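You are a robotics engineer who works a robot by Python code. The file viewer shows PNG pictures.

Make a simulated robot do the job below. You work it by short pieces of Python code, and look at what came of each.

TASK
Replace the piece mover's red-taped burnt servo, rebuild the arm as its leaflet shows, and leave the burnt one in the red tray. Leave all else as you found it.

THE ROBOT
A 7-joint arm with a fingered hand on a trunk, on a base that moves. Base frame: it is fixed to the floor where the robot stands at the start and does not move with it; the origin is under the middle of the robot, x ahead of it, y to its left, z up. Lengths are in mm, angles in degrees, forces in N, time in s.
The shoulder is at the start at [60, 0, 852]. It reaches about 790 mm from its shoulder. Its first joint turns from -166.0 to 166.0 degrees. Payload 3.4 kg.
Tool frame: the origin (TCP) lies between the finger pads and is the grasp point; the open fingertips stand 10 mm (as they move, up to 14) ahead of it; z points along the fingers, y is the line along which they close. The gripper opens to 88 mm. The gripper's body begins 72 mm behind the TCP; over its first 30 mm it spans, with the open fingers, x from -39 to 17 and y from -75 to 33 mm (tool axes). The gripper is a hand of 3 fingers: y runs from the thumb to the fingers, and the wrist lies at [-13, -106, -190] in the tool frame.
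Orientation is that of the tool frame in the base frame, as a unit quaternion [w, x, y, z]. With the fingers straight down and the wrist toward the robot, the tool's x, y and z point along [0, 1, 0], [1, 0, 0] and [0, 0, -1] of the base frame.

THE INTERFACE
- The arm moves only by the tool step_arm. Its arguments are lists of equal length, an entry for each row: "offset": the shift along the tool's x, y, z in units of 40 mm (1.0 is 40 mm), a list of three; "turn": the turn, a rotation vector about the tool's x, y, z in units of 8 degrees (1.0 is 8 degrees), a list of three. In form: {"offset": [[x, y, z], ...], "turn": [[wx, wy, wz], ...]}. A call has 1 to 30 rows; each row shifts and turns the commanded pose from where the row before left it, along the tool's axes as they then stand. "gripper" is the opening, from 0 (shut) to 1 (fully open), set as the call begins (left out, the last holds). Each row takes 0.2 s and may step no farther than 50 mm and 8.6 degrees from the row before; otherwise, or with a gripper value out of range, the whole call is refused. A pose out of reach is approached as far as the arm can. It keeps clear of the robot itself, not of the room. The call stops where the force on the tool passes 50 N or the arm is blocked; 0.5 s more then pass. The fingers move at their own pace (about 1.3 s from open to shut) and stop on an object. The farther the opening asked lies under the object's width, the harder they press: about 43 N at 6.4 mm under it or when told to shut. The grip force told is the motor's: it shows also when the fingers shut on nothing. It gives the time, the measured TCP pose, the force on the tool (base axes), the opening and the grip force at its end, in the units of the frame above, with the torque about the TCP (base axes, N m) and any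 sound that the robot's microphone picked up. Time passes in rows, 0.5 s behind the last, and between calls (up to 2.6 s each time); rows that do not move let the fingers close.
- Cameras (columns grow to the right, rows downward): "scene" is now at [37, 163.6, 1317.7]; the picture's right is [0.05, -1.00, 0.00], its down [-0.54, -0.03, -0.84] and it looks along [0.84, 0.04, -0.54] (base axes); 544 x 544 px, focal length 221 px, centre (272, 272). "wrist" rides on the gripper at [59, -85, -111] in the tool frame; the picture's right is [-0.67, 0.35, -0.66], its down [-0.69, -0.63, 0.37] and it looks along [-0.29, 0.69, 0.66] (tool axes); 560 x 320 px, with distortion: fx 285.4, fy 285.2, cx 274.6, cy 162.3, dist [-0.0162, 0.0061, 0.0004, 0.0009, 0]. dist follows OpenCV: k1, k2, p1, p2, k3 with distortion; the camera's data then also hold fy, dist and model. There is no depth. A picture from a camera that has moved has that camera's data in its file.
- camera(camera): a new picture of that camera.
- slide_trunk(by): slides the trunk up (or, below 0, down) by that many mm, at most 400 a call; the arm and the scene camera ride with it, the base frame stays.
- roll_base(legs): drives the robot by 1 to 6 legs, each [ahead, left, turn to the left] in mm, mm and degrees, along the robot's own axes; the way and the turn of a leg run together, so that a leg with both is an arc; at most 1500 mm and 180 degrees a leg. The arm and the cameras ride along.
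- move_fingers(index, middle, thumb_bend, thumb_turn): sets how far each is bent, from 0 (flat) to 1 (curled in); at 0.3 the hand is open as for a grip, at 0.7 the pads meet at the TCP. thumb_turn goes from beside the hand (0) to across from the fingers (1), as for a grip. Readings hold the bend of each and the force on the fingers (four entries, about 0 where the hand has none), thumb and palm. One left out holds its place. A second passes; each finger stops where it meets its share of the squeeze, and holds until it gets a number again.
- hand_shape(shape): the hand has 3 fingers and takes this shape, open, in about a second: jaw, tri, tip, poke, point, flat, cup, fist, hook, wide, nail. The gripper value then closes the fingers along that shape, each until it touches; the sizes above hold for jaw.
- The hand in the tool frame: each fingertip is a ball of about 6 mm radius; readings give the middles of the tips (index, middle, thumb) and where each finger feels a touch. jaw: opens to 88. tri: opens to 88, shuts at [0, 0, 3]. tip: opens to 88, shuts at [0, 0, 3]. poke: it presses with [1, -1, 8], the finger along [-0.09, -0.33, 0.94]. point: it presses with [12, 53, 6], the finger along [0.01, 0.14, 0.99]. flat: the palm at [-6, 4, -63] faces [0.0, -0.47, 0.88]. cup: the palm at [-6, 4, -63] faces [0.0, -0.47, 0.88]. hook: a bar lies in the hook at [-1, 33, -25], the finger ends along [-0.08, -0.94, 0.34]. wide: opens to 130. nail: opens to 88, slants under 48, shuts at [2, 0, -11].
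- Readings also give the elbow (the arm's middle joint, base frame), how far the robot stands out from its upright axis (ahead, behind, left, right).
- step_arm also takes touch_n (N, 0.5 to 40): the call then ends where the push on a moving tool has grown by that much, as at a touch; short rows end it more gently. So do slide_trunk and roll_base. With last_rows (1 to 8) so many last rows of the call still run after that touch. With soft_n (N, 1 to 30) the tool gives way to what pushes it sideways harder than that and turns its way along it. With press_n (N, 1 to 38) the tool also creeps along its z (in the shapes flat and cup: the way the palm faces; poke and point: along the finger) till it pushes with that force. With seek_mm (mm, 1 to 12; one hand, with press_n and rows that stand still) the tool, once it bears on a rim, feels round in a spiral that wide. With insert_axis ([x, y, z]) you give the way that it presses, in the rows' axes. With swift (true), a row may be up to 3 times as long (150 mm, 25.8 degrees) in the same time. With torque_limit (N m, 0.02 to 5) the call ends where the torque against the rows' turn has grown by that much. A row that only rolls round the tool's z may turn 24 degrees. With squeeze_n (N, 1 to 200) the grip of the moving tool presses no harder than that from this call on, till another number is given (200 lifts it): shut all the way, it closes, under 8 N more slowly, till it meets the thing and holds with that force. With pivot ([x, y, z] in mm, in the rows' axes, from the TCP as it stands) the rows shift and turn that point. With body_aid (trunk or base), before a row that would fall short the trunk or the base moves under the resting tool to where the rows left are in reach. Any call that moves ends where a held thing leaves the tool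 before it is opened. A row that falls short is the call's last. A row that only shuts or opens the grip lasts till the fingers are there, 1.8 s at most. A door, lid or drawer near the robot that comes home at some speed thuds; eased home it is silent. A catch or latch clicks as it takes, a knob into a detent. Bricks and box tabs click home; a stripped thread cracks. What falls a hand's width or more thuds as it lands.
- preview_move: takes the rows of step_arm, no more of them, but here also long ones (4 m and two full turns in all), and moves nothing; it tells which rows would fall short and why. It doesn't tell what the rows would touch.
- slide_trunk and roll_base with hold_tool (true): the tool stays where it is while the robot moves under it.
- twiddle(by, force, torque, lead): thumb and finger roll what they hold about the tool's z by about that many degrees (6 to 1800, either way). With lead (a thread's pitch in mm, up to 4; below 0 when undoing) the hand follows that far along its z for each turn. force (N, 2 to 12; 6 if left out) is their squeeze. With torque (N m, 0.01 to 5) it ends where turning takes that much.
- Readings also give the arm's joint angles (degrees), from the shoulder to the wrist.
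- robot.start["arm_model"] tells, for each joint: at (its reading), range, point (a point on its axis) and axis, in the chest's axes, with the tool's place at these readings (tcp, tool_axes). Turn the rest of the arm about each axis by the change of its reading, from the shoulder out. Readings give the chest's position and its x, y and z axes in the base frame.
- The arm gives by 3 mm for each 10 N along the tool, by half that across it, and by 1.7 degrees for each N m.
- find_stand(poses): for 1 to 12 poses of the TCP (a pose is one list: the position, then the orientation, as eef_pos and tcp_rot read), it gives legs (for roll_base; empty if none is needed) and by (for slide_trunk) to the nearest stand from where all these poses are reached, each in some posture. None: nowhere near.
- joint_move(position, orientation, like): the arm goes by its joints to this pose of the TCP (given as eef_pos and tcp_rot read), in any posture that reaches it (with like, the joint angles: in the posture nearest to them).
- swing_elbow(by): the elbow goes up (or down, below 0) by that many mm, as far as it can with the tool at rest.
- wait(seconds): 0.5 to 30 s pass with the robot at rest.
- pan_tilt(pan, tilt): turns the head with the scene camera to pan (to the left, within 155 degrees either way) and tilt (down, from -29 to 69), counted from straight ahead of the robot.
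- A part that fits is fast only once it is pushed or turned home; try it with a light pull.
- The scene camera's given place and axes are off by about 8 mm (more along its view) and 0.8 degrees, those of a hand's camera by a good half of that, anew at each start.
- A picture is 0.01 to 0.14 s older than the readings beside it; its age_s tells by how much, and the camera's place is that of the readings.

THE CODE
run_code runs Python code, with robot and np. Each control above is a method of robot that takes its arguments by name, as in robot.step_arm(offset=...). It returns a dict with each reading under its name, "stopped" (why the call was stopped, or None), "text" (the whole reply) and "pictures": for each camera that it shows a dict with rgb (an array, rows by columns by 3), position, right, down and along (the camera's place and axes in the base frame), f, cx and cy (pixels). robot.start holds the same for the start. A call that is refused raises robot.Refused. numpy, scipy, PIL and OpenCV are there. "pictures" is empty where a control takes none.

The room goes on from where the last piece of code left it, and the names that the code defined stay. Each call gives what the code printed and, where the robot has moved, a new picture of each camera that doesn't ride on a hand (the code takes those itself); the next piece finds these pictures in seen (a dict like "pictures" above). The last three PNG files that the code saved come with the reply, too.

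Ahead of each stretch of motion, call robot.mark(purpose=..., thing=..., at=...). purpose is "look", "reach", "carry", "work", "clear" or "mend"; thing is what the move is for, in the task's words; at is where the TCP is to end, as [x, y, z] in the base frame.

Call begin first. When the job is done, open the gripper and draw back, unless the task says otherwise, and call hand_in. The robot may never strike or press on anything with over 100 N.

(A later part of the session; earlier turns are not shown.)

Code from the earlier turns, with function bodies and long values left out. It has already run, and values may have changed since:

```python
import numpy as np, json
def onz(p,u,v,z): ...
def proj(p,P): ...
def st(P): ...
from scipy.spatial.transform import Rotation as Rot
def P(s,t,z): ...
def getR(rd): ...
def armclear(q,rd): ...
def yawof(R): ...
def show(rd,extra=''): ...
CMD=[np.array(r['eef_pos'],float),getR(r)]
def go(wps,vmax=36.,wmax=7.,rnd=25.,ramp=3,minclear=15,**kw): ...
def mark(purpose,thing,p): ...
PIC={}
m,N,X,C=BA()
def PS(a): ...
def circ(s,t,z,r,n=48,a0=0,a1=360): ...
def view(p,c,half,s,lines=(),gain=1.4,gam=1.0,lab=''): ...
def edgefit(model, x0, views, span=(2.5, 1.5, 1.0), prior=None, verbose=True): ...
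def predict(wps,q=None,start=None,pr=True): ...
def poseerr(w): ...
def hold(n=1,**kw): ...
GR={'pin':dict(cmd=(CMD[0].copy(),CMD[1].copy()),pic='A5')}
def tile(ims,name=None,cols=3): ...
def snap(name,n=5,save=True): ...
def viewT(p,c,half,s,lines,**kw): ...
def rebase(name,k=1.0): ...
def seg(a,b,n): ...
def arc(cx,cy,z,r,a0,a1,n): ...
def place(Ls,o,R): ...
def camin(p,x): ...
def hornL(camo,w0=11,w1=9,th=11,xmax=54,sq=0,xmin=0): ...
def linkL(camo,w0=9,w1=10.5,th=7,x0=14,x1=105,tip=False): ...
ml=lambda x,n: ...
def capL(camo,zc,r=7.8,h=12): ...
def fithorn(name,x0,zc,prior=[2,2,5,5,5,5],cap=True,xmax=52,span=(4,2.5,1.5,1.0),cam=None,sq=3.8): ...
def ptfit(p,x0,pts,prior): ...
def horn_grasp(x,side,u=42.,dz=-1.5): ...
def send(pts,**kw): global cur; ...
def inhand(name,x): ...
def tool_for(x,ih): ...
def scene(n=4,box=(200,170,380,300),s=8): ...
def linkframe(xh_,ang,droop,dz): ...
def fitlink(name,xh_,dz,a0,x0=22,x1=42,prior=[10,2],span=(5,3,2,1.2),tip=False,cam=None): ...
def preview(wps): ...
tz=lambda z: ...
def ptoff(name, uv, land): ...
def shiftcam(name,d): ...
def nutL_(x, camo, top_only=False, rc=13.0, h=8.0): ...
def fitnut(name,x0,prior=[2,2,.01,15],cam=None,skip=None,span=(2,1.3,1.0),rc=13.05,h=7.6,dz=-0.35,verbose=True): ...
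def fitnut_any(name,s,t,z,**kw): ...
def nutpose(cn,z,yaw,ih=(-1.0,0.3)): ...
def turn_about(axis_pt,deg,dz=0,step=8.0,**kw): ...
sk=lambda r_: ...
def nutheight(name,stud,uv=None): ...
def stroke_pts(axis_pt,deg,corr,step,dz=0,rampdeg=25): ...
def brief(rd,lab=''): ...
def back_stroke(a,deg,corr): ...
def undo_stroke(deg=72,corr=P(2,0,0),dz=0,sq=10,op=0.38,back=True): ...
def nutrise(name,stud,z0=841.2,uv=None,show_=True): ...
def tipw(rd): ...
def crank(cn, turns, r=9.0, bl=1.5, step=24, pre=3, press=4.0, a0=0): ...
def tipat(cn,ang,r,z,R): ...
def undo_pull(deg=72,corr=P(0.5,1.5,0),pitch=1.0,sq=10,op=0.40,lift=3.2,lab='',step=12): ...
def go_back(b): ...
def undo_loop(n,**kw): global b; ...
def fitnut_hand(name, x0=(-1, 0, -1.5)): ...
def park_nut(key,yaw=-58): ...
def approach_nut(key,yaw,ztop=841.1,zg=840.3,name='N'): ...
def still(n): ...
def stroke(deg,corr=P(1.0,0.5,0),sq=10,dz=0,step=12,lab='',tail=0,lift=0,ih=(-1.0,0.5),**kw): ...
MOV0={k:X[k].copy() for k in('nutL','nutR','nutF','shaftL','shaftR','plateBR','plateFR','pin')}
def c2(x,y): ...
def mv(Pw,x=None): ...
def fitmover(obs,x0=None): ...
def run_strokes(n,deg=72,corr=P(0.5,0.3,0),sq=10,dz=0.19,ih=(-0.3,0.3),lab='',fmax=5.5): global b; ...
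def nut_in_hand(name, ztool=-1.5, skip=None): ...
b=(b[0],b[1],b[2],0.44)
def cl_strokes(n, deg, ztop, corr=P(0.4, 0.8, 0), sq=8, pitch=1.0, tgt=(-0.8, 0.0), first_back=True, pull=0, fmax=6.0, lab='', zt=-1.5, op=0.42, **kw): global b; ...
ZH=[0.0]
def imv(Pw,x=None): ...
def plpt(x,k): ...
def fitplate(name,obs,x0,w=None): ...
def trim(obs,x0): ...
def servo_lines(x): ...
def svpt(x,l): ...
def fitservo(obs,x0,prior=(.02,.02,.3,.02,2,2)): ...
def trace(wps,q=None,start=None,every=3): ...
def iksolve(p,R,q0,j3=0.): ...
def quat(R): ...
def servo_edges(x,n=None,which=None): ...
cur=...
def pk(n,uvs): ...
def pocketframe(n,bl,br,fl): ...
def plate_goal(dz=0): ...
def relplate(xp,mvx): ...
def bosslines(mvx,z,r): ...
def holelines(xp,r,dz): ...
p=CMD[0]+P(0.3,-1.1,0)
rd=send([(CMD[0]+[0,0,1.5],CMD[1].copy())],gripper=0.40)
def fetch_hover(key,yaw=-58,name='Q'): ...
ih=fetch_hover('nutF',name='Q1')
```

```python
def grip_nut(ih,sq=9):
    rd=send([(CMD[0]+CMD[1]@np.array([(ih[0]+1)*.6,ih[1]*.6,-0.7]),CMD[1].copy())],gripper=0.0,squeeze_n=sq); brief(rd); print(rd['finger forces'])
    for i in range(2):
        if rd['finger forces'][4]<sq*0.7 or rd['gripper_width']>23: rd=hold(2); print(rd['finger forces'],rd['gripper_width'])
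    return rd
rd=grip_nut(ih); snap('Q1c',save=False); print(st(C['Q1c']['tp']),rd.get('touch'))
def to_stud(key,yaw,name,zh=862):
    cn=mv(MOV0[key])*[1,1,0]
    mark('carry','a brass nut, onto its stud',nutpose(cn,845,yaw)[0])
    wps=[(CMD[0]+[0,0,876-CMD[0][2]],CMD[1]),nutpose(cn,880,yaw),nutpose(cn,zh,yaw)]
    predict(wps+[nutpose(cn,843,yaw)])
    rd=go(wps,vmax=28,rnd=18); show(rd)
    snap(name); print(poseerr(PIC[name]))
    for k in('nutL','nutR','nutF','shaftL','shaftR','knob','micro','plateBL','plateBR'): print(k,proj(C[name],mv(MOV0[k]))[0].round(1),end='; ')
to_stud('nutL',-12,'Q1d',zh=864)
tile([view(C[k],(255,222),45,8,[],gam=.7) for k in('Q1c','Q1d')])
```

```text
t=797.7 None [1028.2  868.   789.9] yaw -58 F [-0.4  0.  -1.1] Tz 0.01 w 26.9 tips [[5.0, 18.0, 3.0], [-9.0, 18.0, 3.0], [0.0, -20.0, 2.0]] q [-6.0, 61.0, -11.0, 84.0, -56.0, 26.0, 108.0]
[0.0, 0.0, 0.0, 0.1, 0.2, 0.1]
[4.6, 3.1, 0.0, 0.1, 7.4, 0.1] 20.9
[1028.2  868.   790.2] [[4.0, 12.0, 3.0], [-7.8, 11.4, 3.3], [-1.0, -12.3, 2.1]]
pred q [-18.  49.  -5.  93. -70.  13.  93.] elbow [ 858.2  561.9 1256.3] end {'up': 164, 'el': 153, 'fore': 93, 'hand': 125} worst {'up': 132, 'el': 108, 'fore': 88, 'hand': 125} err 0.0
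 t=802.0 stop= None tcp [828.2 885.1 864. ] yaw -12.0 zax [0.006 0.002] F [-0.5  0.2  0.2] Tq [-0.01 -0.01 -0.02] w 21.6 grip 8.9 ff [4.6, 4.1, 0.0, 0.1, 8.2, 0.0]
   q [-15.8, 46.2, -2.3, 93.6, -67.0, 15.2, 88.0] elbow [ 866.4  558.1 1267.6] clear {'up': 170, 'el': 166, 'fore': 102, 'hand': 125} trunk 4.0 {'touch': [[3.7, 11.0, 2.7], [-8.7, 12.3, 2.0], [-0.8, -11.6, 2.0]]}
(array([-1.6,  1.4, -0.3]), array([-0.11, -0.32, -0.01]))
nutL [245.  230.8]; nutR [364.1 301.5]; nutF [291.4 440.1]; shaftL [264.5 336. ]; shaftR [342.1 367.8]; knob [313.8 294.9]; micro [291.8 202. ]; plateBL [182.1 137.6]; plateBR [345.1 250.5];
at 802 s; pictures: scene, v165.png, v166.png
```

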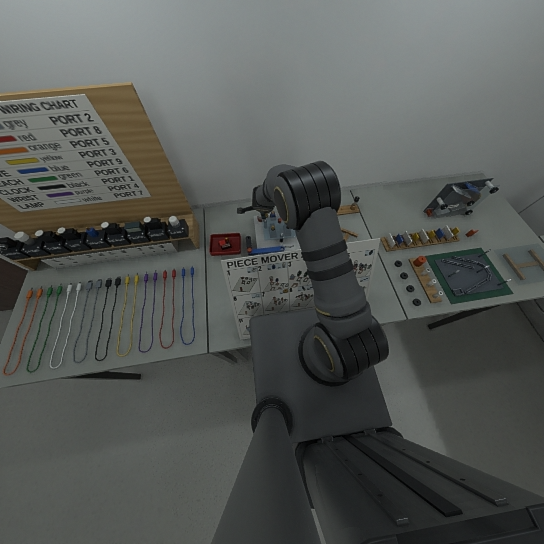

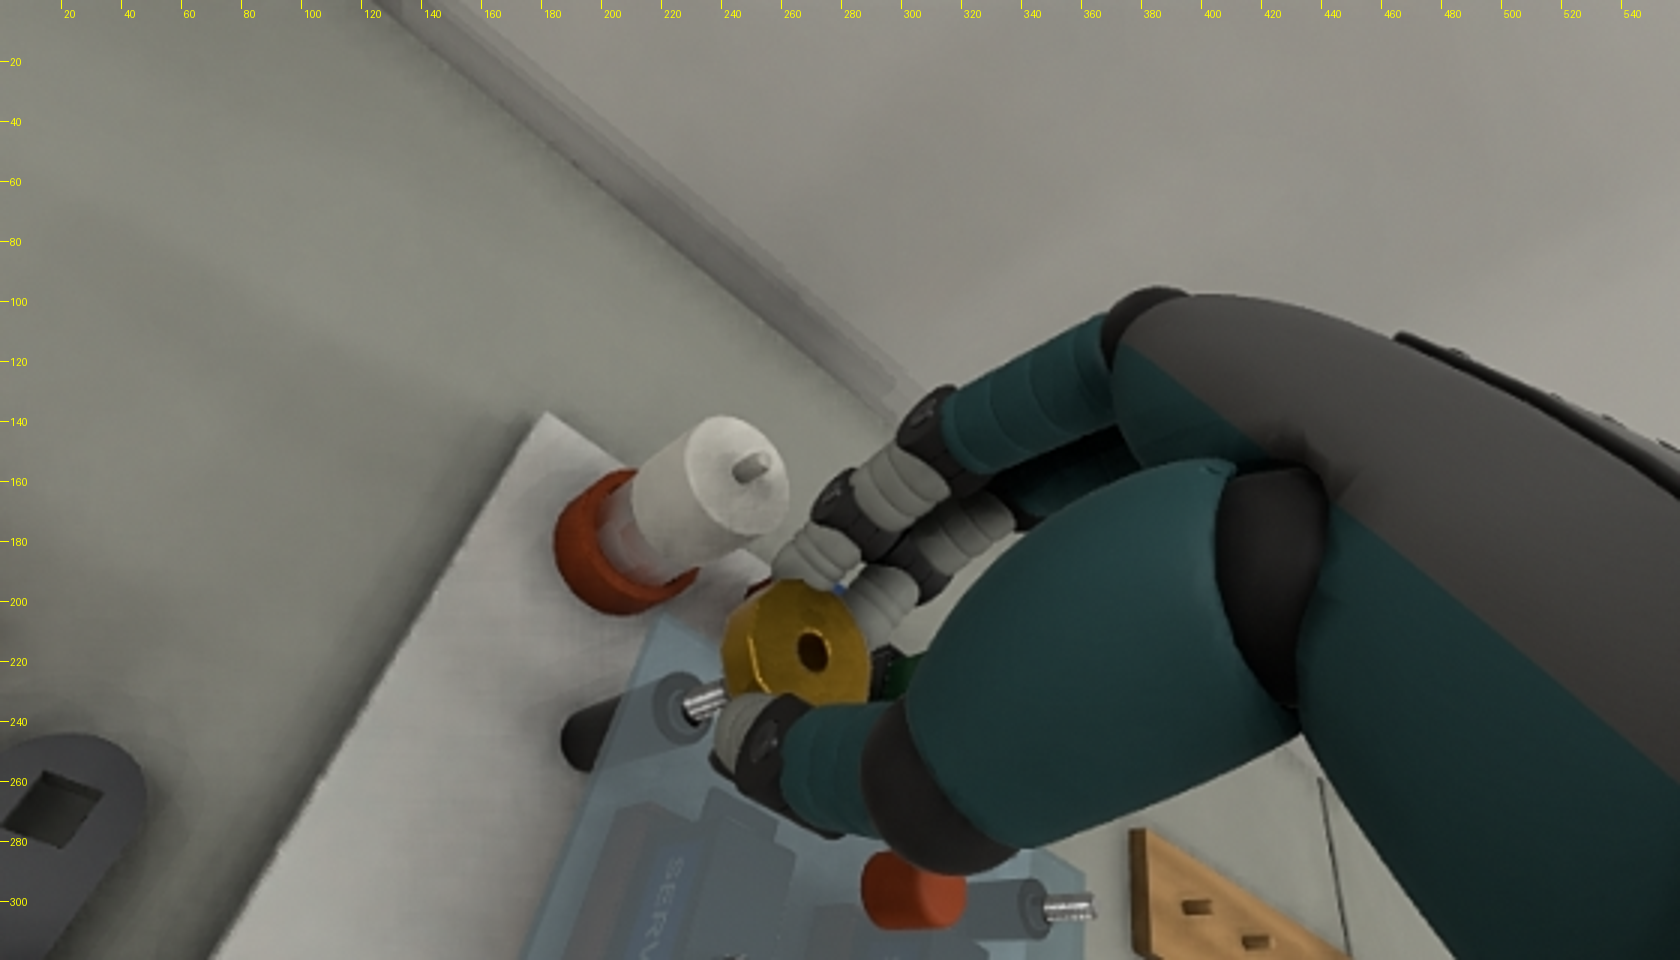

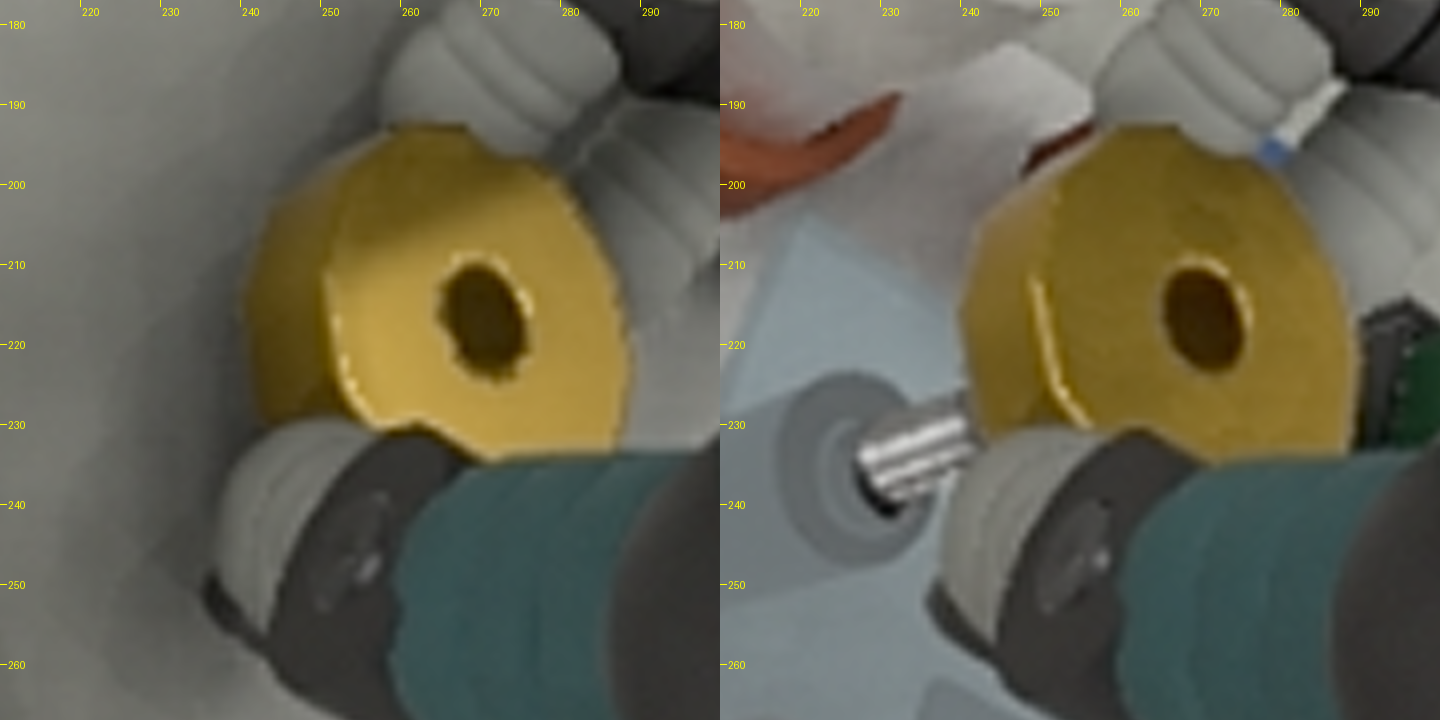

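```python
for n,top,post in(('Li',(173.6,136.3),(155,150.8)),('Kc',(178.3,143.5),(160.5,158.5))):
    T0=onz(C[n],*top,843.0); print(n,st(T0),[(z,st(onz(C[n],*post,z)-T0)[:2]) for z in(827,828,829)])
def fitpost(name,g,z=827.9,a0=0,a1=350):
    x=edgefit(lambda y,n:[circ(y[0],y[1],z,y[2],24,a0,a1)],np.r_[g[:2],6.9],{name:C[name]},prior=[3,3,.3],span=(3,2,1.2)); return x,[circ(x[0],x[1],z,x[2])]
xk,Lk=fitpost('Li',st(onz(C['Li'],155,150.8,827.9)),a0=120,a1=380)
xq,Lq=fitpost('Q1d',st(onz(C['Q1d'],226.3,235.7,827.9)),a0=130,a1=330); print(st(mv(MOV0['nutL'])))
ih,im=fitnut_hand('Q1d',x0=(-1.8,1.0,-0.3)); print(ih)
tile([view(C['Li'],(160,148),25,10,Lk,gam=.7),view(C['Q1d'],(232,232),25,10,Lq+[PS([xq[0],xq[1],843])],gam=.7),im])
print(st(onz(C['Q1d'],364.7,302,843.3)-mv(MOV0['nutR'])),st(onz(C['Q1d'],181.7,136.7,789)-mv(MOV0['plateBL'])))
```

```text
Li [830.9 884.5 843. ] [(827, array([-1., -1.])), (828, array([-1.2, -1.6])), (829, array([-1.5, -2.1]))]
Kc [830.2 884.2 843. ] [(827, array([-0.9, -1. ])), (828, array([-1.1, -1.5])), (829, array([-1.3, -2.1]))]
fit [830.05 883.21   6.85] n 27 med 0.08
fit [830.15 883.12   6.91] n 27 med 0.09
[831.7 883.5 842.7]
Q1d nut [830.75 885.08 864.    15.76] ang 15.8 med 0.17
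hole [830.7 885.8]
[-1.52937642  0.93696892 -0.29472338]
[ 0.7 -0.1 -0. ] [-0.6  0.4  0.2]
at 802 s; pictures: v167.png
```

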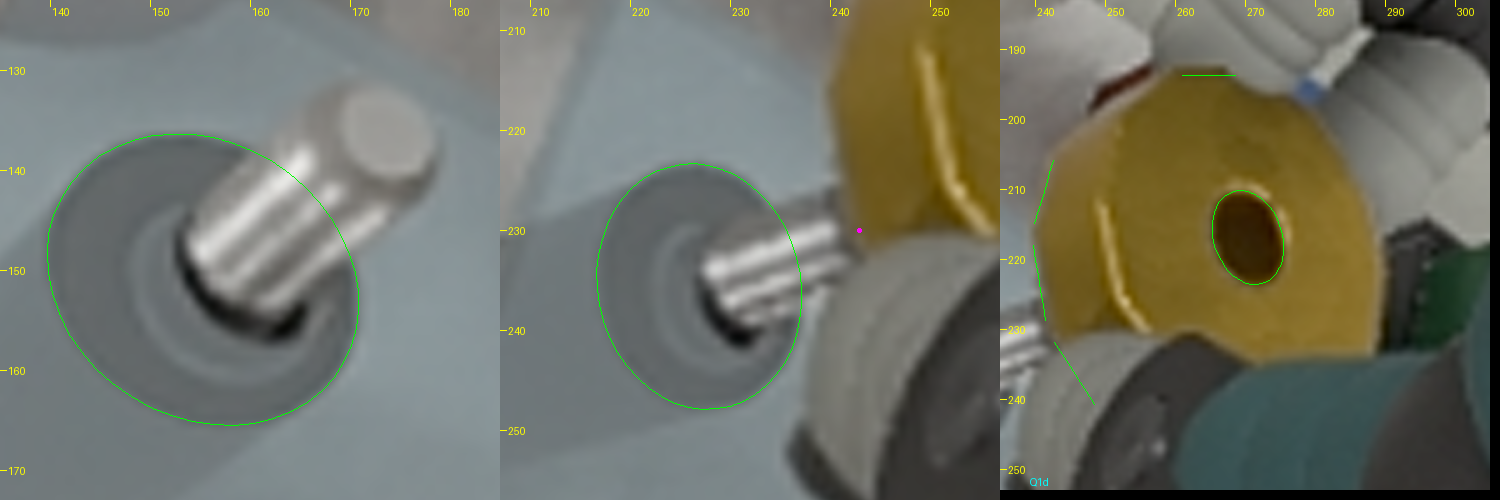

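```python
ZP=825.4
def nut_vs_post(name,key,ihn,a0=130,a1=320):
    c=C[name]; g=st(mv(MOV0[key])); az=np.degrees(np.arctan2(*(st(c['position'])[:2]-g[:2])[::-1]))
    x=edgefit(lambda y,n:[circ(y[0],y[1],ZP,7.0,24,az-85,az+85)],g[:2],{name:c},prior=[3,3],span=(3.5,2,1.2))
    nut=c['tp']+c['tR']@ihn; d=P(x[0],x[1],0)-nut*[1,1,0]; print('post',x.round(1),'nut',st(nut),'d',st(d))
    return d,view(c,(250,225),42,8,[circ(x[0],x[1],ZP,7.0),PS([x[0],x[1],843]),circ(*st(nut),3.3)],gam=.7)
IHN=np.array([-1.7,0.85,-0.3])
d,im=nut_vs_post('Q1d','nutL',IHN)
rd=go([(CMD[0]+d+[0,0,-6],CMD[1]),(CMD[0]+d+[0,0,-11],CMD[1])],vmax=3.5,ramp=1,rnd=1,touch_n=2); brief(rd)
snap('Q1e',save=False); d,im2=nut_vs_post('Q1e','nutL',IHN); tile([im,im2])
```

```text
fit [831.47 884.25] n 26 med 0.08
post [831.5 884.2] nut [830.9 885.3 864. ] d [ 0.6 -1.1  0. ]
 t=803.2 None [830.3 882.9 851.8] yaw -12 F [-0.2  0.6  0. ] Tz 0.02 w 21.6 tips [[5.0, 15.0, 3.0], [-9.0, 16.0, 2.0], [0.0, -16.0, 2.0]] q [-18.0, 48.0, -5.0, 94.0, -69.0, 13.0, 92.0]
fit [831.39 883.85] n 25 med 0.09
post [831.4 883.8] nut [832.7 883.2 852.8] d [-1.3  0.7  0. ]
at 803 s; pictures: scene, v168.png
```

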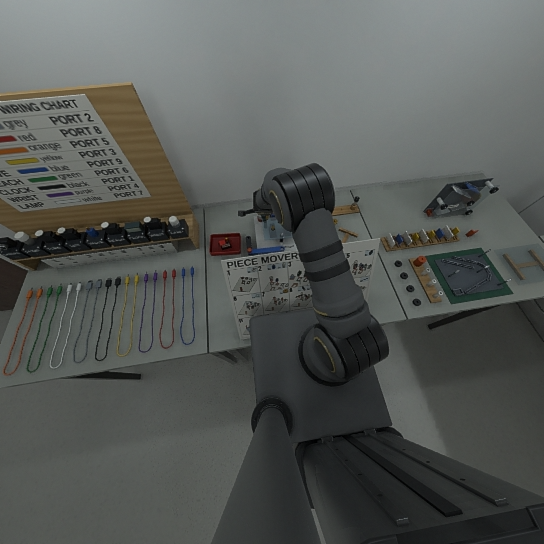

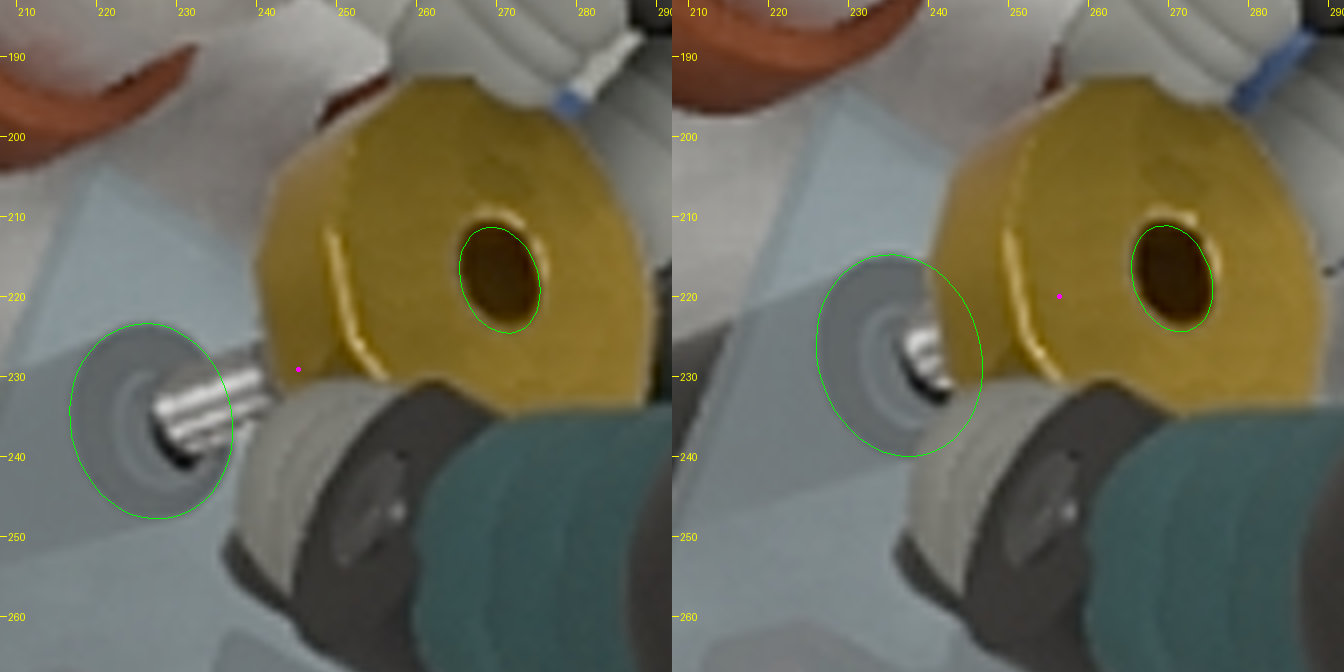

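```python
p=CMD[0]+P(-1.2,0.6,0)
rd=send([(p+[0,0,-z],CMD[1].copy()) for z in(0,1,2,3,4.5,6,7.5,9,10.5)],touch_n=3); brief(rd); print(rd.get('sound'))
snap('Q1f',save=False); d,im2=nut_vs_post('Q1f','nutL',IHN); tile([im2]); print(st(C['Q1f']['tp']))
```

```text
t=805.5 stopped in row 9: the force on the tool changed by as much as was asked; the commanded pose now lies on the row's line, as far along as the tool got [831.4 883.2 846.2] yaw -12 F [-0.7  0.9 -1.1] Tz 0.0 w 19.9 tips [[5.0, 15.0, 3.0], [-9.0, 15.0, 3.0], [1.0, -16.0, 2.0]] q [-19.0, 49.0, -7.0, 93.0, -70.0, 12.0, 93.0]
None
fit [832.52 884.24] n 22 med 0.18
post [832.5 884.2] nut [833.1 883.8 844.9] d [-0.6  0.4  0. ]
[831.3 883.3 844.6]
at 805 s; pictures: scene, v169.png
```

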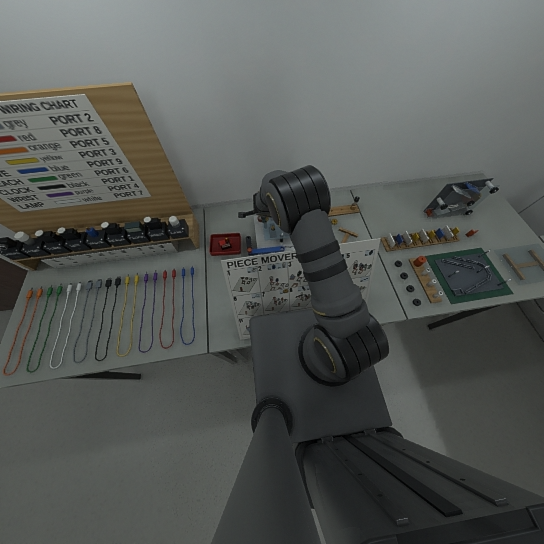

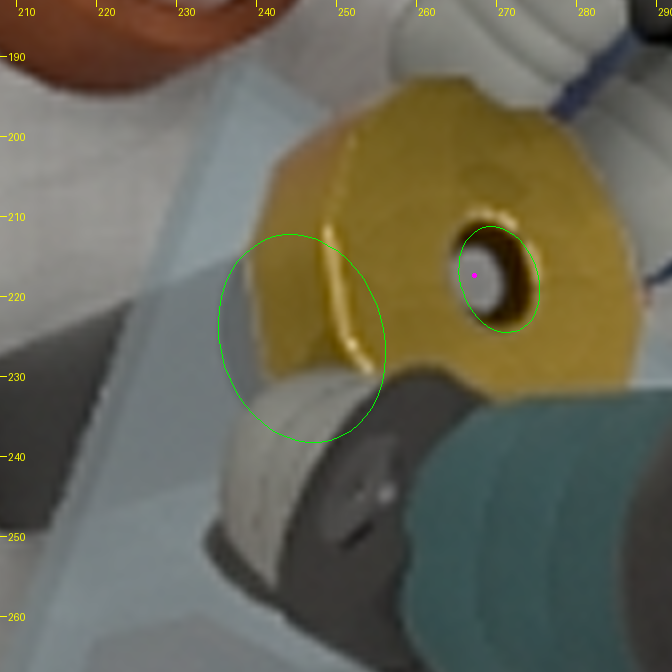

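```python
_send=send
def send(pts,**kw):
    p0,R0=CMD[0].copy(),CMD[1].copy(); rd=_send(pts,**kw)
    if rd['stopped'] and np.degrees(Rot.from_matrix(R0.T@pts[-1][1]).magnitude())>10 and np.linalg.norm(pts[-1][0]-p0)<10:
        y=yawof(getR(rd)); ys=[yawof(R0)]+[yawof(R) for _,R in pts]; ps=np.array([p0]+[p for p,_ in pts]); o=np.argsort(ys)
        CMD[:]=[np.array([np.interp(y,np.array(ys)[o],ps[o,k]) for k in range(3)]),Rot.from_euler('z',y-ys[0],degrees=True).as_matrix()@R0]
    return rd
def cw_stroke(a,deg,corr,press=0,pitch=1.0,step=12,op=0.42,**kw):
    global b
    y0=yawof(CMD[1]); pS=CMD[0].copy(); dz=-pitch*deg/360
    for stp in(step,9,8.4):
        pts=[(p+[0,0,-press],R) for p,R in stroke_pts(a,-deg,corr,min(stp,step),dz,rampdeg=40)]
        try: rd=send(pts,**kw); break
        except robot.Refused: continue
    done=y0-yawof(CMD[1]); cr=corr*min(1,done/40); b=(a+cr,done,-cr+[0,0,press],op)
    return rd,done
def rep(lab,rd,extra=''):
    mf=st(rd.get('mean force',rd['contact_force'])); cl=armclear(rd['joint angles'],rd)
    print(lab,'t=%.0f'%rd['clock'],(rd['stopped'] or '')[:60],extra,'| end',st(rd['eef_pos']),'yaw %.0f'%yawof(getR(rd)),'F',mf,'Tz',rd['torque'][2],'w',rd['gripper_width'],'tips',np.round(np.array(rd['fingertips'])[:,0]).tolist(),'J3,6',rd['joint angles'][2],rd['joint angles'][5],'cl',min(cl.values()),rd.get('sound',''))
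    return mf,min(cl.values())
mark('work','the left brass nut (screw it on)',CMD[0])
a=CMD[0]+CMD[1]@np.array([-1.5,0.8,0])
rd,done=cw_stroke(a,70,P(-0.5,-0.5,0),press=1.3,step=9); rep('L0',rd)
snap('H0',n=2,save=False); tile([viewT(PIC['H0'],(262,218),35,8,[],gam=.7)]); print(rd['text'][-300:])
```

```text
L0 t=808   | end [829.3 884.1 843.9] yaw -82 F [ 2.6  3.1 -0.6] Tz 0.04 w 19.9 tips [6.0, -9.0, 1.0] J3,6 -3.8 72.1 cl 59 
0.0, -90.0]
trunk travel left (down, up): [-586.0, 4.0]
robot x, y, heading: [856.7, -437.8, 44.7]
stands out: [653.0, 264.0, 271.0, 263.0]
chest position: [858.2, -440.2, 1112.7]
chest axes: [[0.7107, 0.7035, -0.0004], [-0.7035, 0.7107, -0.0007], [-0.0002, 0.0008, 1.0]]
head pan, tilt: [-8.1, 63.9]
at 808 s; pictures: scene, v170.png
```

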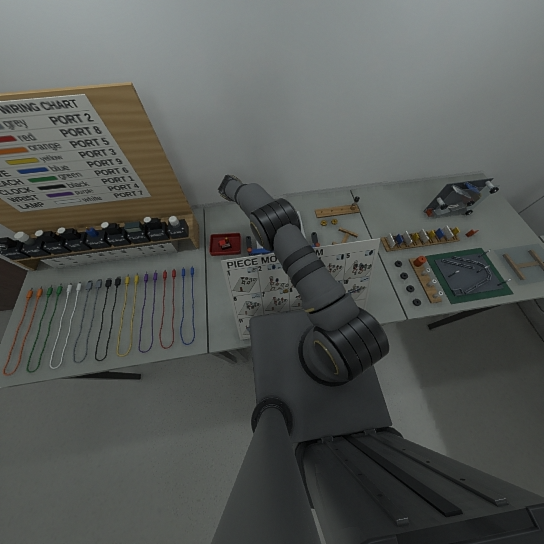

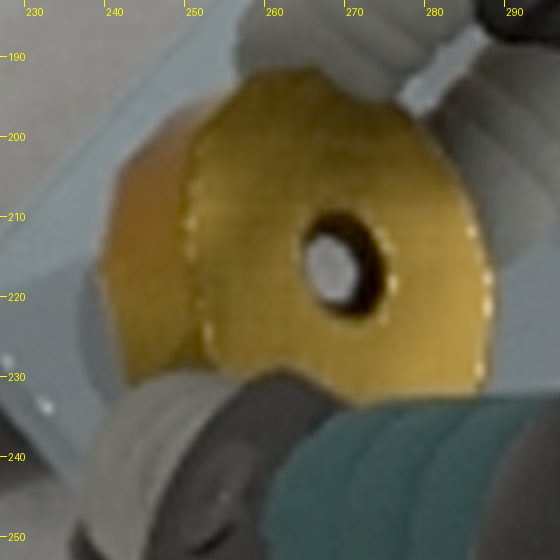

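```python
def cw_loop(n,deg,ztop,corr,y0,sq=8,press=0,tgt=(-1.3,0.2),fmax=6.0,lab='',zt=-1.0,zmin=840.8,tq=None,step=12):
    global b
    ks=[]; tight=False
    for i in range(n):
        rd=go_back((b[0],y0-yawof(CMD[1]),b[2],b[3]))
        snap('S',n=2,save=False); c=C['S']; ZH.append(c['tp'][2]-CMD[0][2]); zh=CMD[0][2]+np.mean(ZH[-3:])
        ih,x,Ls=nut_in_hand('S',ztool=float(zh-ztop)); ks.append(view(c,(266,217),30,6.5,[],gam=.7,lab='%s%d'%(lab,i)))
        d=np.array([ih[0]-tgt[0],ih[1]-tgt[1],0])
        if np.linalg.norm(d)>7: print('far off',ih); b=None; break
        d*=0.8 if np.linalg.norm(d)>0.8 else 0; dzc=float(np.clip((max(ztop+zt,zmin)-zh)*0.6,-1.2,1.2))
        rd=send([(CMD[0]+CMD[1]@d+[0,0,dzc],CMD[1].copy())],gripper=0.0,squeeze_n=sq)
        if rd['gripper_width']>23.5: rd=hold(1)
        a=CMD[0]+CMD[1]@(np.array([ih[0],ih[1],0])-d)
        kw={'torque_limit':tq} if tq else {}
        rd,done=cw_stroke(a,deg,corr,press=press,step=step,**kw); ztop-=done/360*0.95
        mf,cl=rep(lab+str(i),rd,'nut %s ang %.0f ih %s ztop %.1f'%(x[:2].round(1),x[3]%30,ih.round(1),ztop))
        if rd['stopped'] or np.hypot(*mf[:2])>fmax or abs(rd['fingertips'][2][0])>5 or rd['gripper_width']>23.5 or cl<28: print('halt'); break
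    snap('H0',n=2,save=False); ks.append(view(C['H0'],(266,217),30,6.5,[],gam=.7,lab='end'))
    tile(ks[-8:],cols=4); return ztop
ZH=[0.]
b=(b[0],b[1],b[2]+P(0.3,0.3,0),b[3])
zt_=cw_loop(3,72,844.9,P(0.4,0.3,0),-10,press=1.5,lab='L')
```

```text
L0 t=814  nut [832.5 884.2] ang 12 ih [-2.2  1.8  0.4] ztop 844.7 | end [831.1 885.3 843.7] yaw -82 F [ 1.  -2.3 -0.6] Tz 0.0 w 19.3 tips [5.0, -9.0, -1.0] J3,6 -5.7 71.6 cl 57 
L1 t=820  nut [831.1 884.8] ang 8 ih [-1.   0.  -0.1] ztop 844.5 | end [830.9 883.9 842.4] yaw -82 F [-0.6 -2.8  2.9] Tz 0.05 w 18.1 tips [5.0, -9.0, -2.0] J3,6 -5.4 71.4 cl 58 
L2 t=826  nut [830.7 884. ] ang 3 ih [ 0.   0.2 -0.3] ztop 844.3 | end [831.4 886.  843.8] yaw -82 F [ 2.3 -0.9  2. ] Tz 0.02 w 18.9 tips [5.0, -10.0, -1.0] J3,6 -7.0 71.4 cl 56
at 826 s; pictures: scene, v171.png
```

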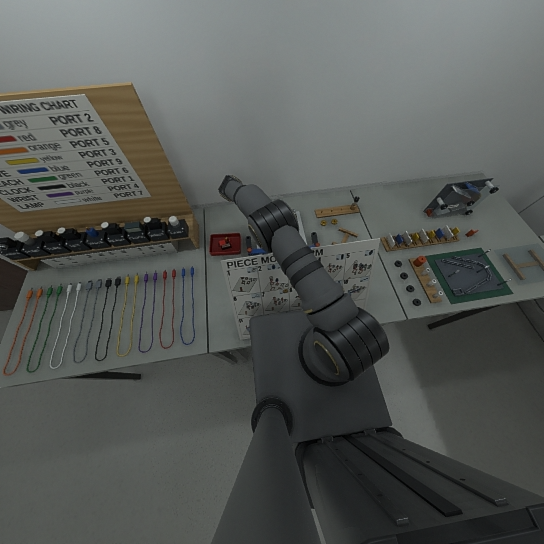

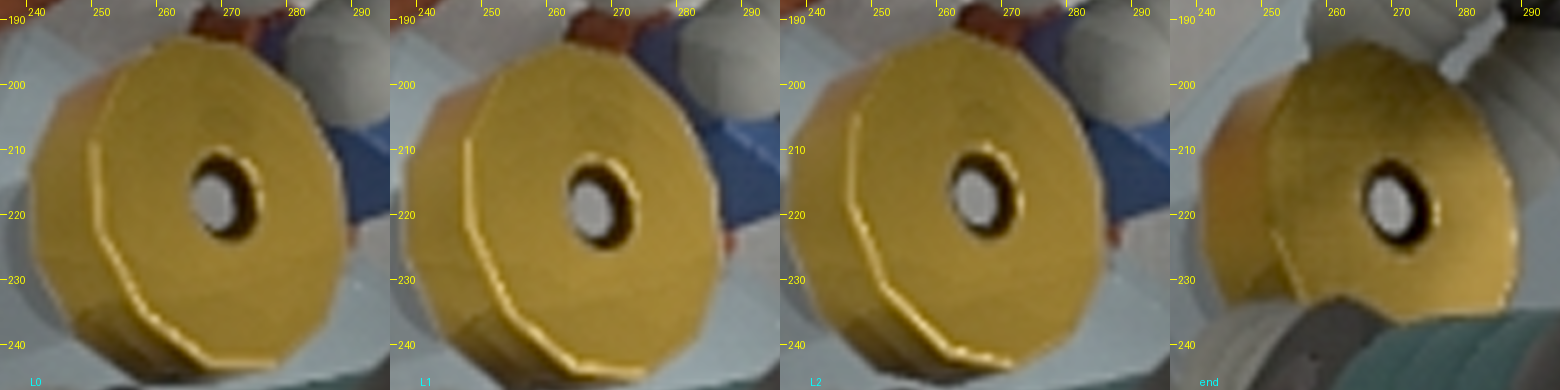

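```python
zt_=cw_loop(8,78,zt_,P(0.5,0.0,0),-8,press=0.5,lab='L')
```

```text
L0 t=832  nut [831.9 885.3] ang 23 ih [-1.7  1.3 -0.2] ztop 844.1 | end [831.5 885.3 844.2] yaw -86 F [ 1.3 -2.8  0.5] Tz 0.03 w 16.1 tips [6.0, -10.0, -2.0] J3,6 -6.1 76.4 cl 41 
L1 t=839  nut [832.  883.8] ang 13 ih [-0.9 -0.7 -0.7] ztop 843.9 | end [831.7 885.8 842. ] yaw -86 F [2.7 2.  0.1] Tz 0.03 w 18.6 tips [4.0, -8.0, 0.0] J3,6 -6.5 76.2 cl 42 
L2 t=845  nut [831.6 883.5] ang 4 ih [-1.5  0.2 -0.9] ztop 843.7 | end [831.5 886.4 842.3] yaw -86 F [-0.1 -0.6  0.9] Tz 0.04 w 18.3 tips [6.0, -8.0, 1.0] J3,6 -7.0 75.4 cl 44 
L3 t=852  nut [831.6 884.3] ang 25 ih [-1.3 -0.  -0.8] ztop 843.5 | end [831.1 885.2 841.8] yaw -86 F [-1.3  0.9  0.7] Tz 0.02 w 19.6 tips [6.0, -9.0, 0.0] J3,6 -6.7 75.5 cl 45 
L4 t=859  nut [831.3 884.3] ang 15 ih [-1.2 -0.5 -0.7] ztop 843.3 | end [832.2 884.5 842.2] yaw -86 F [-0.7  1.8  0.9] Tz 0.04 w 18.8 tips [5.0, -9.0, 0.0] J3,6 -8.7 74.9 cl 45 
L5 t=865  nut [831.5 884.7] ang 1 ih [-1.5 -0.3 -0.5] ztop 843.1 | end [831.8 886.6 842.3] yaw -86 F [0.9 1.6 1.5] Tz 0.01 w 19.7 tips [5.0, -10.0, -0.0] J3,6 -8.1 74.6 cl 45 
L6 t=872  nut [830.9 884.2] ang 19 ih [-1.1 -0.2 -0.4] ztop 842.9 | end [831.5 886.3 842.4] yaw -86 F [2.7 3.1 0.4] Tz 0.03 w 19.4 tips [6.0, -10.0, 0.0] J3,6 -8.6 75.0 cl 45 
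L7 t=879  nut [831.2 883.4] ang 6 ih [-1.2 -1.   0.1] ztop 842.7 | end [831.3 885.  841.6] yaw -86 F [1.1 2.7 0.4] Tz 0.03 w 19.9 tips [5.0, -9.0, -0.0] J3,6 -10.1 74.9 cl 44
at 879 s; pictures: scene, v172.png
```

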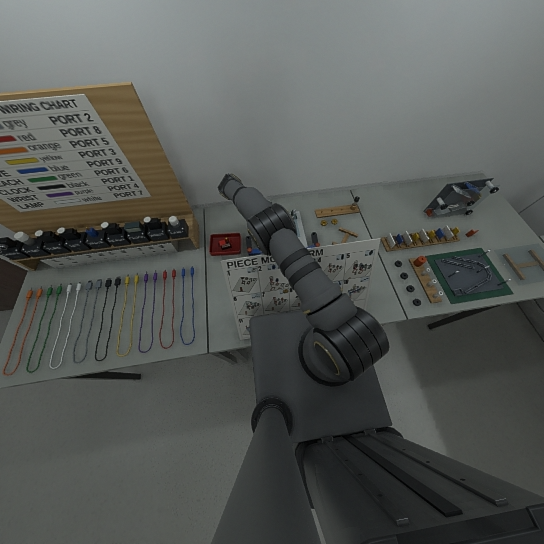

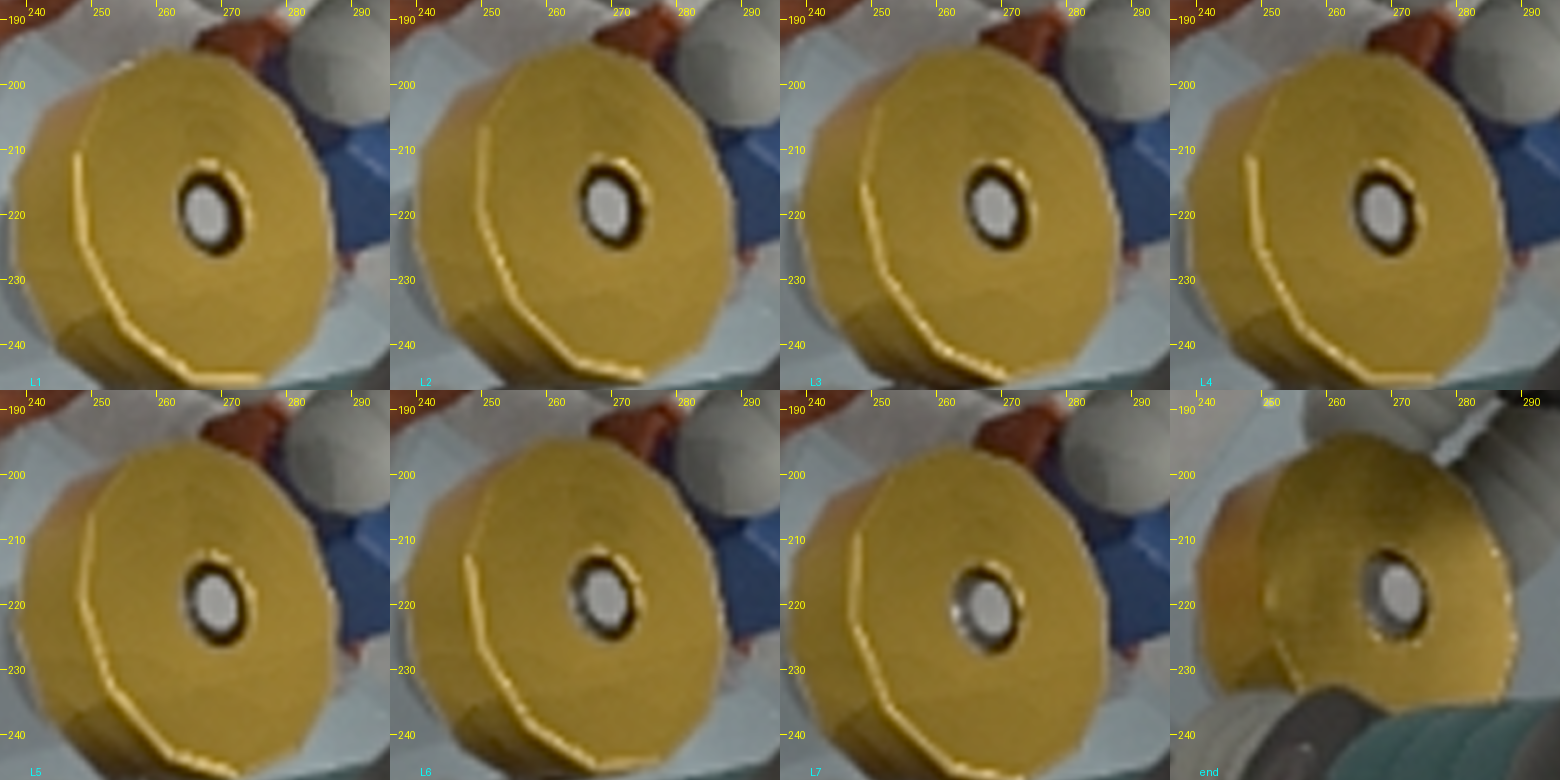

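```python
zt_=cw_loop(10,78,zt_,P(0.7,0.4,0),-8,press=0.3,lab='L',tq=0.10,zmin=840.6)
```

```text
L0 t=885  nut [830.9 884.5] ang 24 ih [-1.6  1.6 -0.6] ztop 842.5 | end [830.6 886.1 841.1] yaw -86 F [ 2.1 -1.3  0.2] Tz 0.06 w 19.4 tips [5.0, -9.0, -1.0] J3,6 -11.2 75.1 cl 40 
L1 t=892  nut [832.4 883.9] ang 17 ih [-1.3  1.1 -0.8] ztop 842.3 | end [831.1 886.8 842.3] yaw -86 F [ 1.1  0.8 -0.1] Tz 0.02 w 17.9 tips [4.0, -9.0, -0.0] J3,6 -11.0 74.8 cl 42 
L2 t=898  nut [831.7 884.3] ang 5 ih [-1.4 -0.6 -1.5] ztop 842.1 | end [832.3 887.  842.3] yaw -86 F [ 0.4 -0.2  0. ] Tz 0.04 w 18.4 tips [5.0, -9.0, -1.0] J3,6 -12.6 74.5 cl 42 
L3 t=904  nut [832.1 884.1] ang 26 ih [-0.3 -0.8 -0.9] ztop 841.9 | end [832.  886.  841.9] yaw -86 F [0.1 1.6 0.2] Tz 0.04 w 18.9 tips [6.0, -10.0, -1.0] J3,6 -12.1 73.9 cl 45 
L4 t=911  nut [831.6 884.3] ang 16 ih [-1.9  0.9 -1.1] ztop 841.7 | end [830.6 884.6 840.5] yaw -86 F [ 0.6 -2.1  0.5] Tz 0.02 w 18.3 tips [6.0, -10.0, -1.0] J3,6 -12.4 74.5 cl 42 
L5 t=918  nut [831.7 884. ] ang 5 ih [-0.7 -0.3 -0.6] ztop 841.4 | end [832.9 885.4 840.2] yaw -86 F [-2.   0.5 -0.2] Tz 0.05 w 20.0 tips [7.0, -8.0, -1.0] J3,6 -12.4 73.7 cl 45 
L6 t=924  nut [831.2 884.6] ang 25 ih [-0.9 -0.1 -0.6] ztop 841.2 | end [831.3 886.  840.8] yaw -86 F [0.4 1.7 0.1] Tz 0.0 w 17.3 tips [5.0, -9.0, 0.0] J3,6 -13.9 74.0 cl 42 
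L7 t=931  nut [832.4 885. ] ang 15 ih [-1.7  0.5 -0.6] ztop 841.0 | end [829.8 886.5 840.7] yaw -86 F [-0.6 -0.4  1. ] Tz 0.1 w 17.5 tips [6.0, -10.0, -2.0] J3,6 -14.0 74.2 cl 40 
L8 t=938 stopped in row 7: the torque grew by the amount asked; the c nut [830.6 884. ] ang 10 ih [-1.8  0.6 -0.4] ztop 840.8 | end [829.6 887.5 840. ] yaw -85 F [-0.1  0.5  1.7] Tz 0.15 w 16.7 tips [5.0, -9.0, -4.0] J3,6 -15.1 73.9 cl 41 
halt
at 938 s; pictures: scene, v173.png
```

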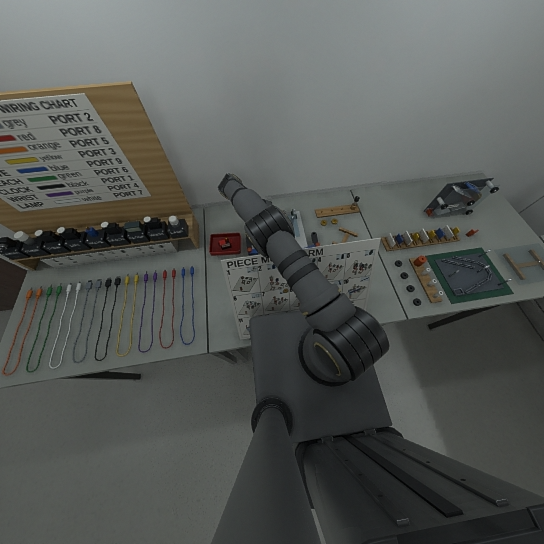

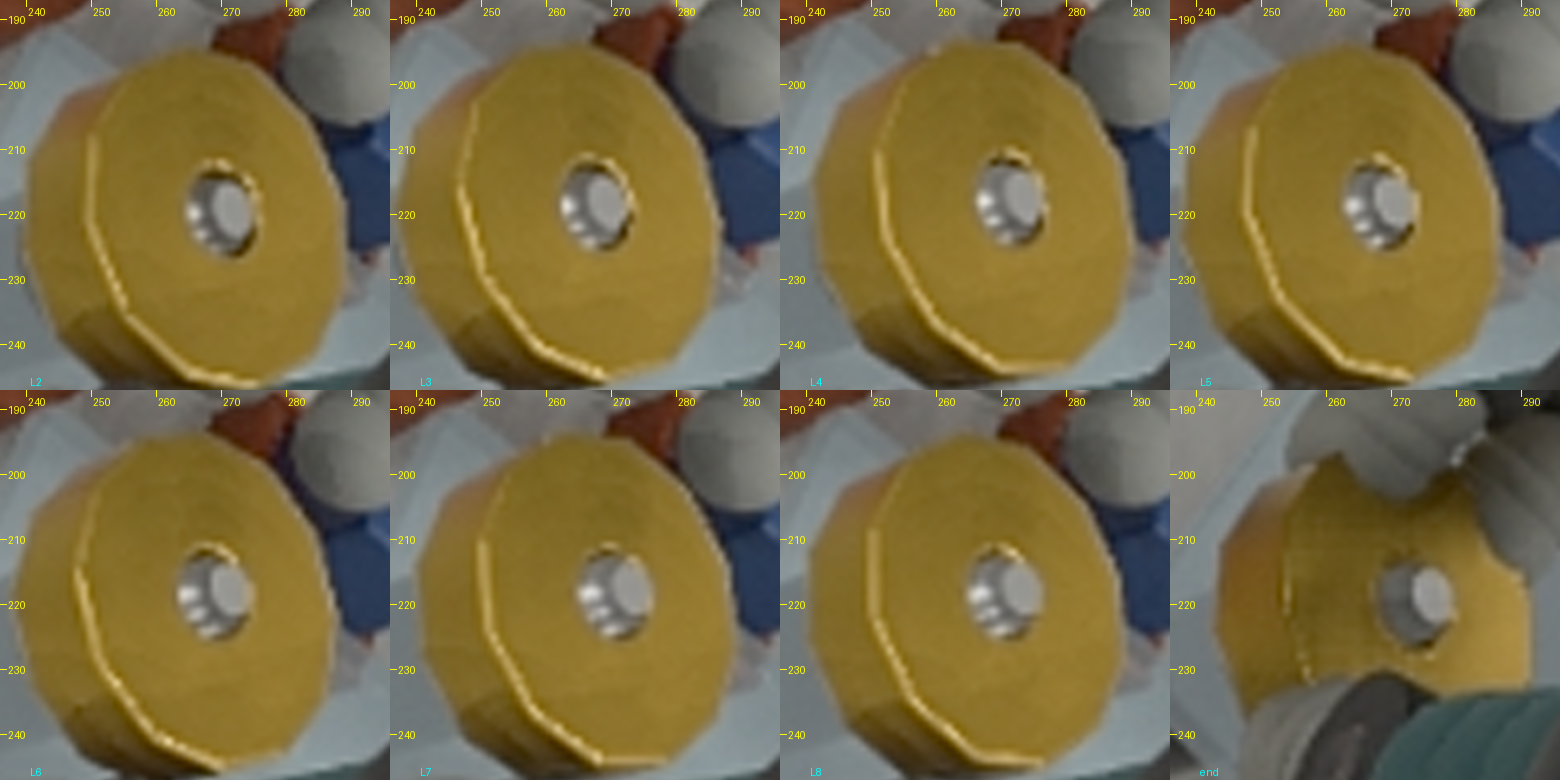

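```python
snap('Q1g',save=False); ih,x,Ls=nut_in_hand('Q1g',ztool=-0.5,skip=sk); print(ih,x)
for k in PIC:
    if k[0]=='G': print(k,st(C[k]['tp']),round(yawof(C[k]['tR'])),PIC[k]['rd']['clock'],PIC[k]['rd']['gripper_width'])
tile([view(C[k],(268,217),30,7,[],gam=.7,lab=k) for k in('G1','G2','G3','G5','R11','Fe','S','Q1g')],cols=4)
```

```text
[-3.31353542  1.13007017 -0.5055966 ] [832.13483825 884.15679427 840.06192634 -13.35510208]
G0 [829.9 878.5 841.5] 0 261.4 16.5
G1 [828.4 878.2 842. ] 0 269.1 15.9
G2 [829.5 876.8 842.2] 0 276.4 19.6
G3 [829.7 877.  842.5] 0 283.8 19.2
G5 [827.5 875.9 842.3] -72 288.0 34.4
G6 [836.3 876.9 869.2] -50 291.3 0.0
G7 [838.8 877.6 851.7] -50 298.4 0.0
G8 [838.9 878.7 850.6] -50 305.2 0.0
G9 [829.4 881.7 856.8] -72 309.9 38.2
G10 [826.8 878.4 841.4] -72 311.3 39.1
G11 [826.9 879.7 842. ] 0 314.9 18.7
at 938 s; pictures: v174.png
```

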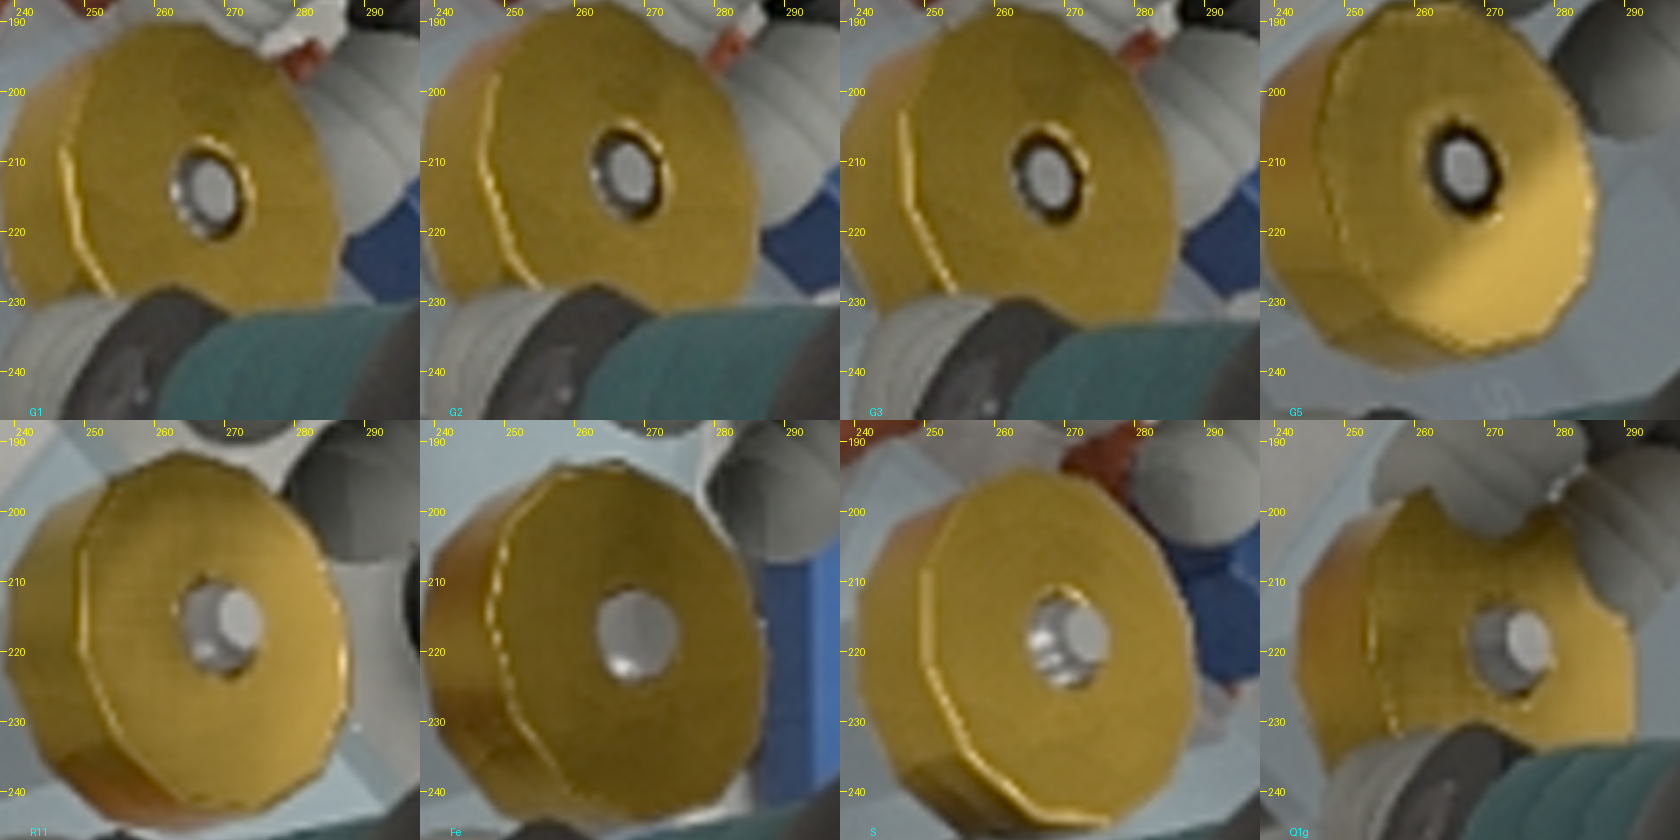

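```python
zt_=cw_loop(1,45,840.9,P(0.5,0.3,0),-40,sq=11,press=0,lab='Lt',tq=0.17,zmin=840.6,step=6,tgt=(-1.0,0.2))
snap('Q1h',save=False); ih,x,Ls=nut_in_hand('Q1h',ztool=-0.5,skip=sk); print(ih,x,x[3]%30,cur['finger forces'],cur['torque'])
```

```text
Lt0 t=945  nut [832.  883.8] ang 14 ih [-2.5  0.3 -0.5] ztop 840.8 | end [832.7 886.8 840.6] yaw -85 F [ 2.8  5.4 -0.2] Tz 0.13 w 18.0 tips [5.0, -10.0, -1.0] J3,6 -16.9 72.7 cl 44 
halt
[-1.41500091  0.99528541 -0.49919451] [833.24722915 885.57572729 841.44188889   8.02417981] 8.024179812817898 [11.0, 3.3, 0.0, 0.0, 7.6, 0.0] [0.03, -0.03, 0.13]
at 945 s; pictures: scene, v175.png
```

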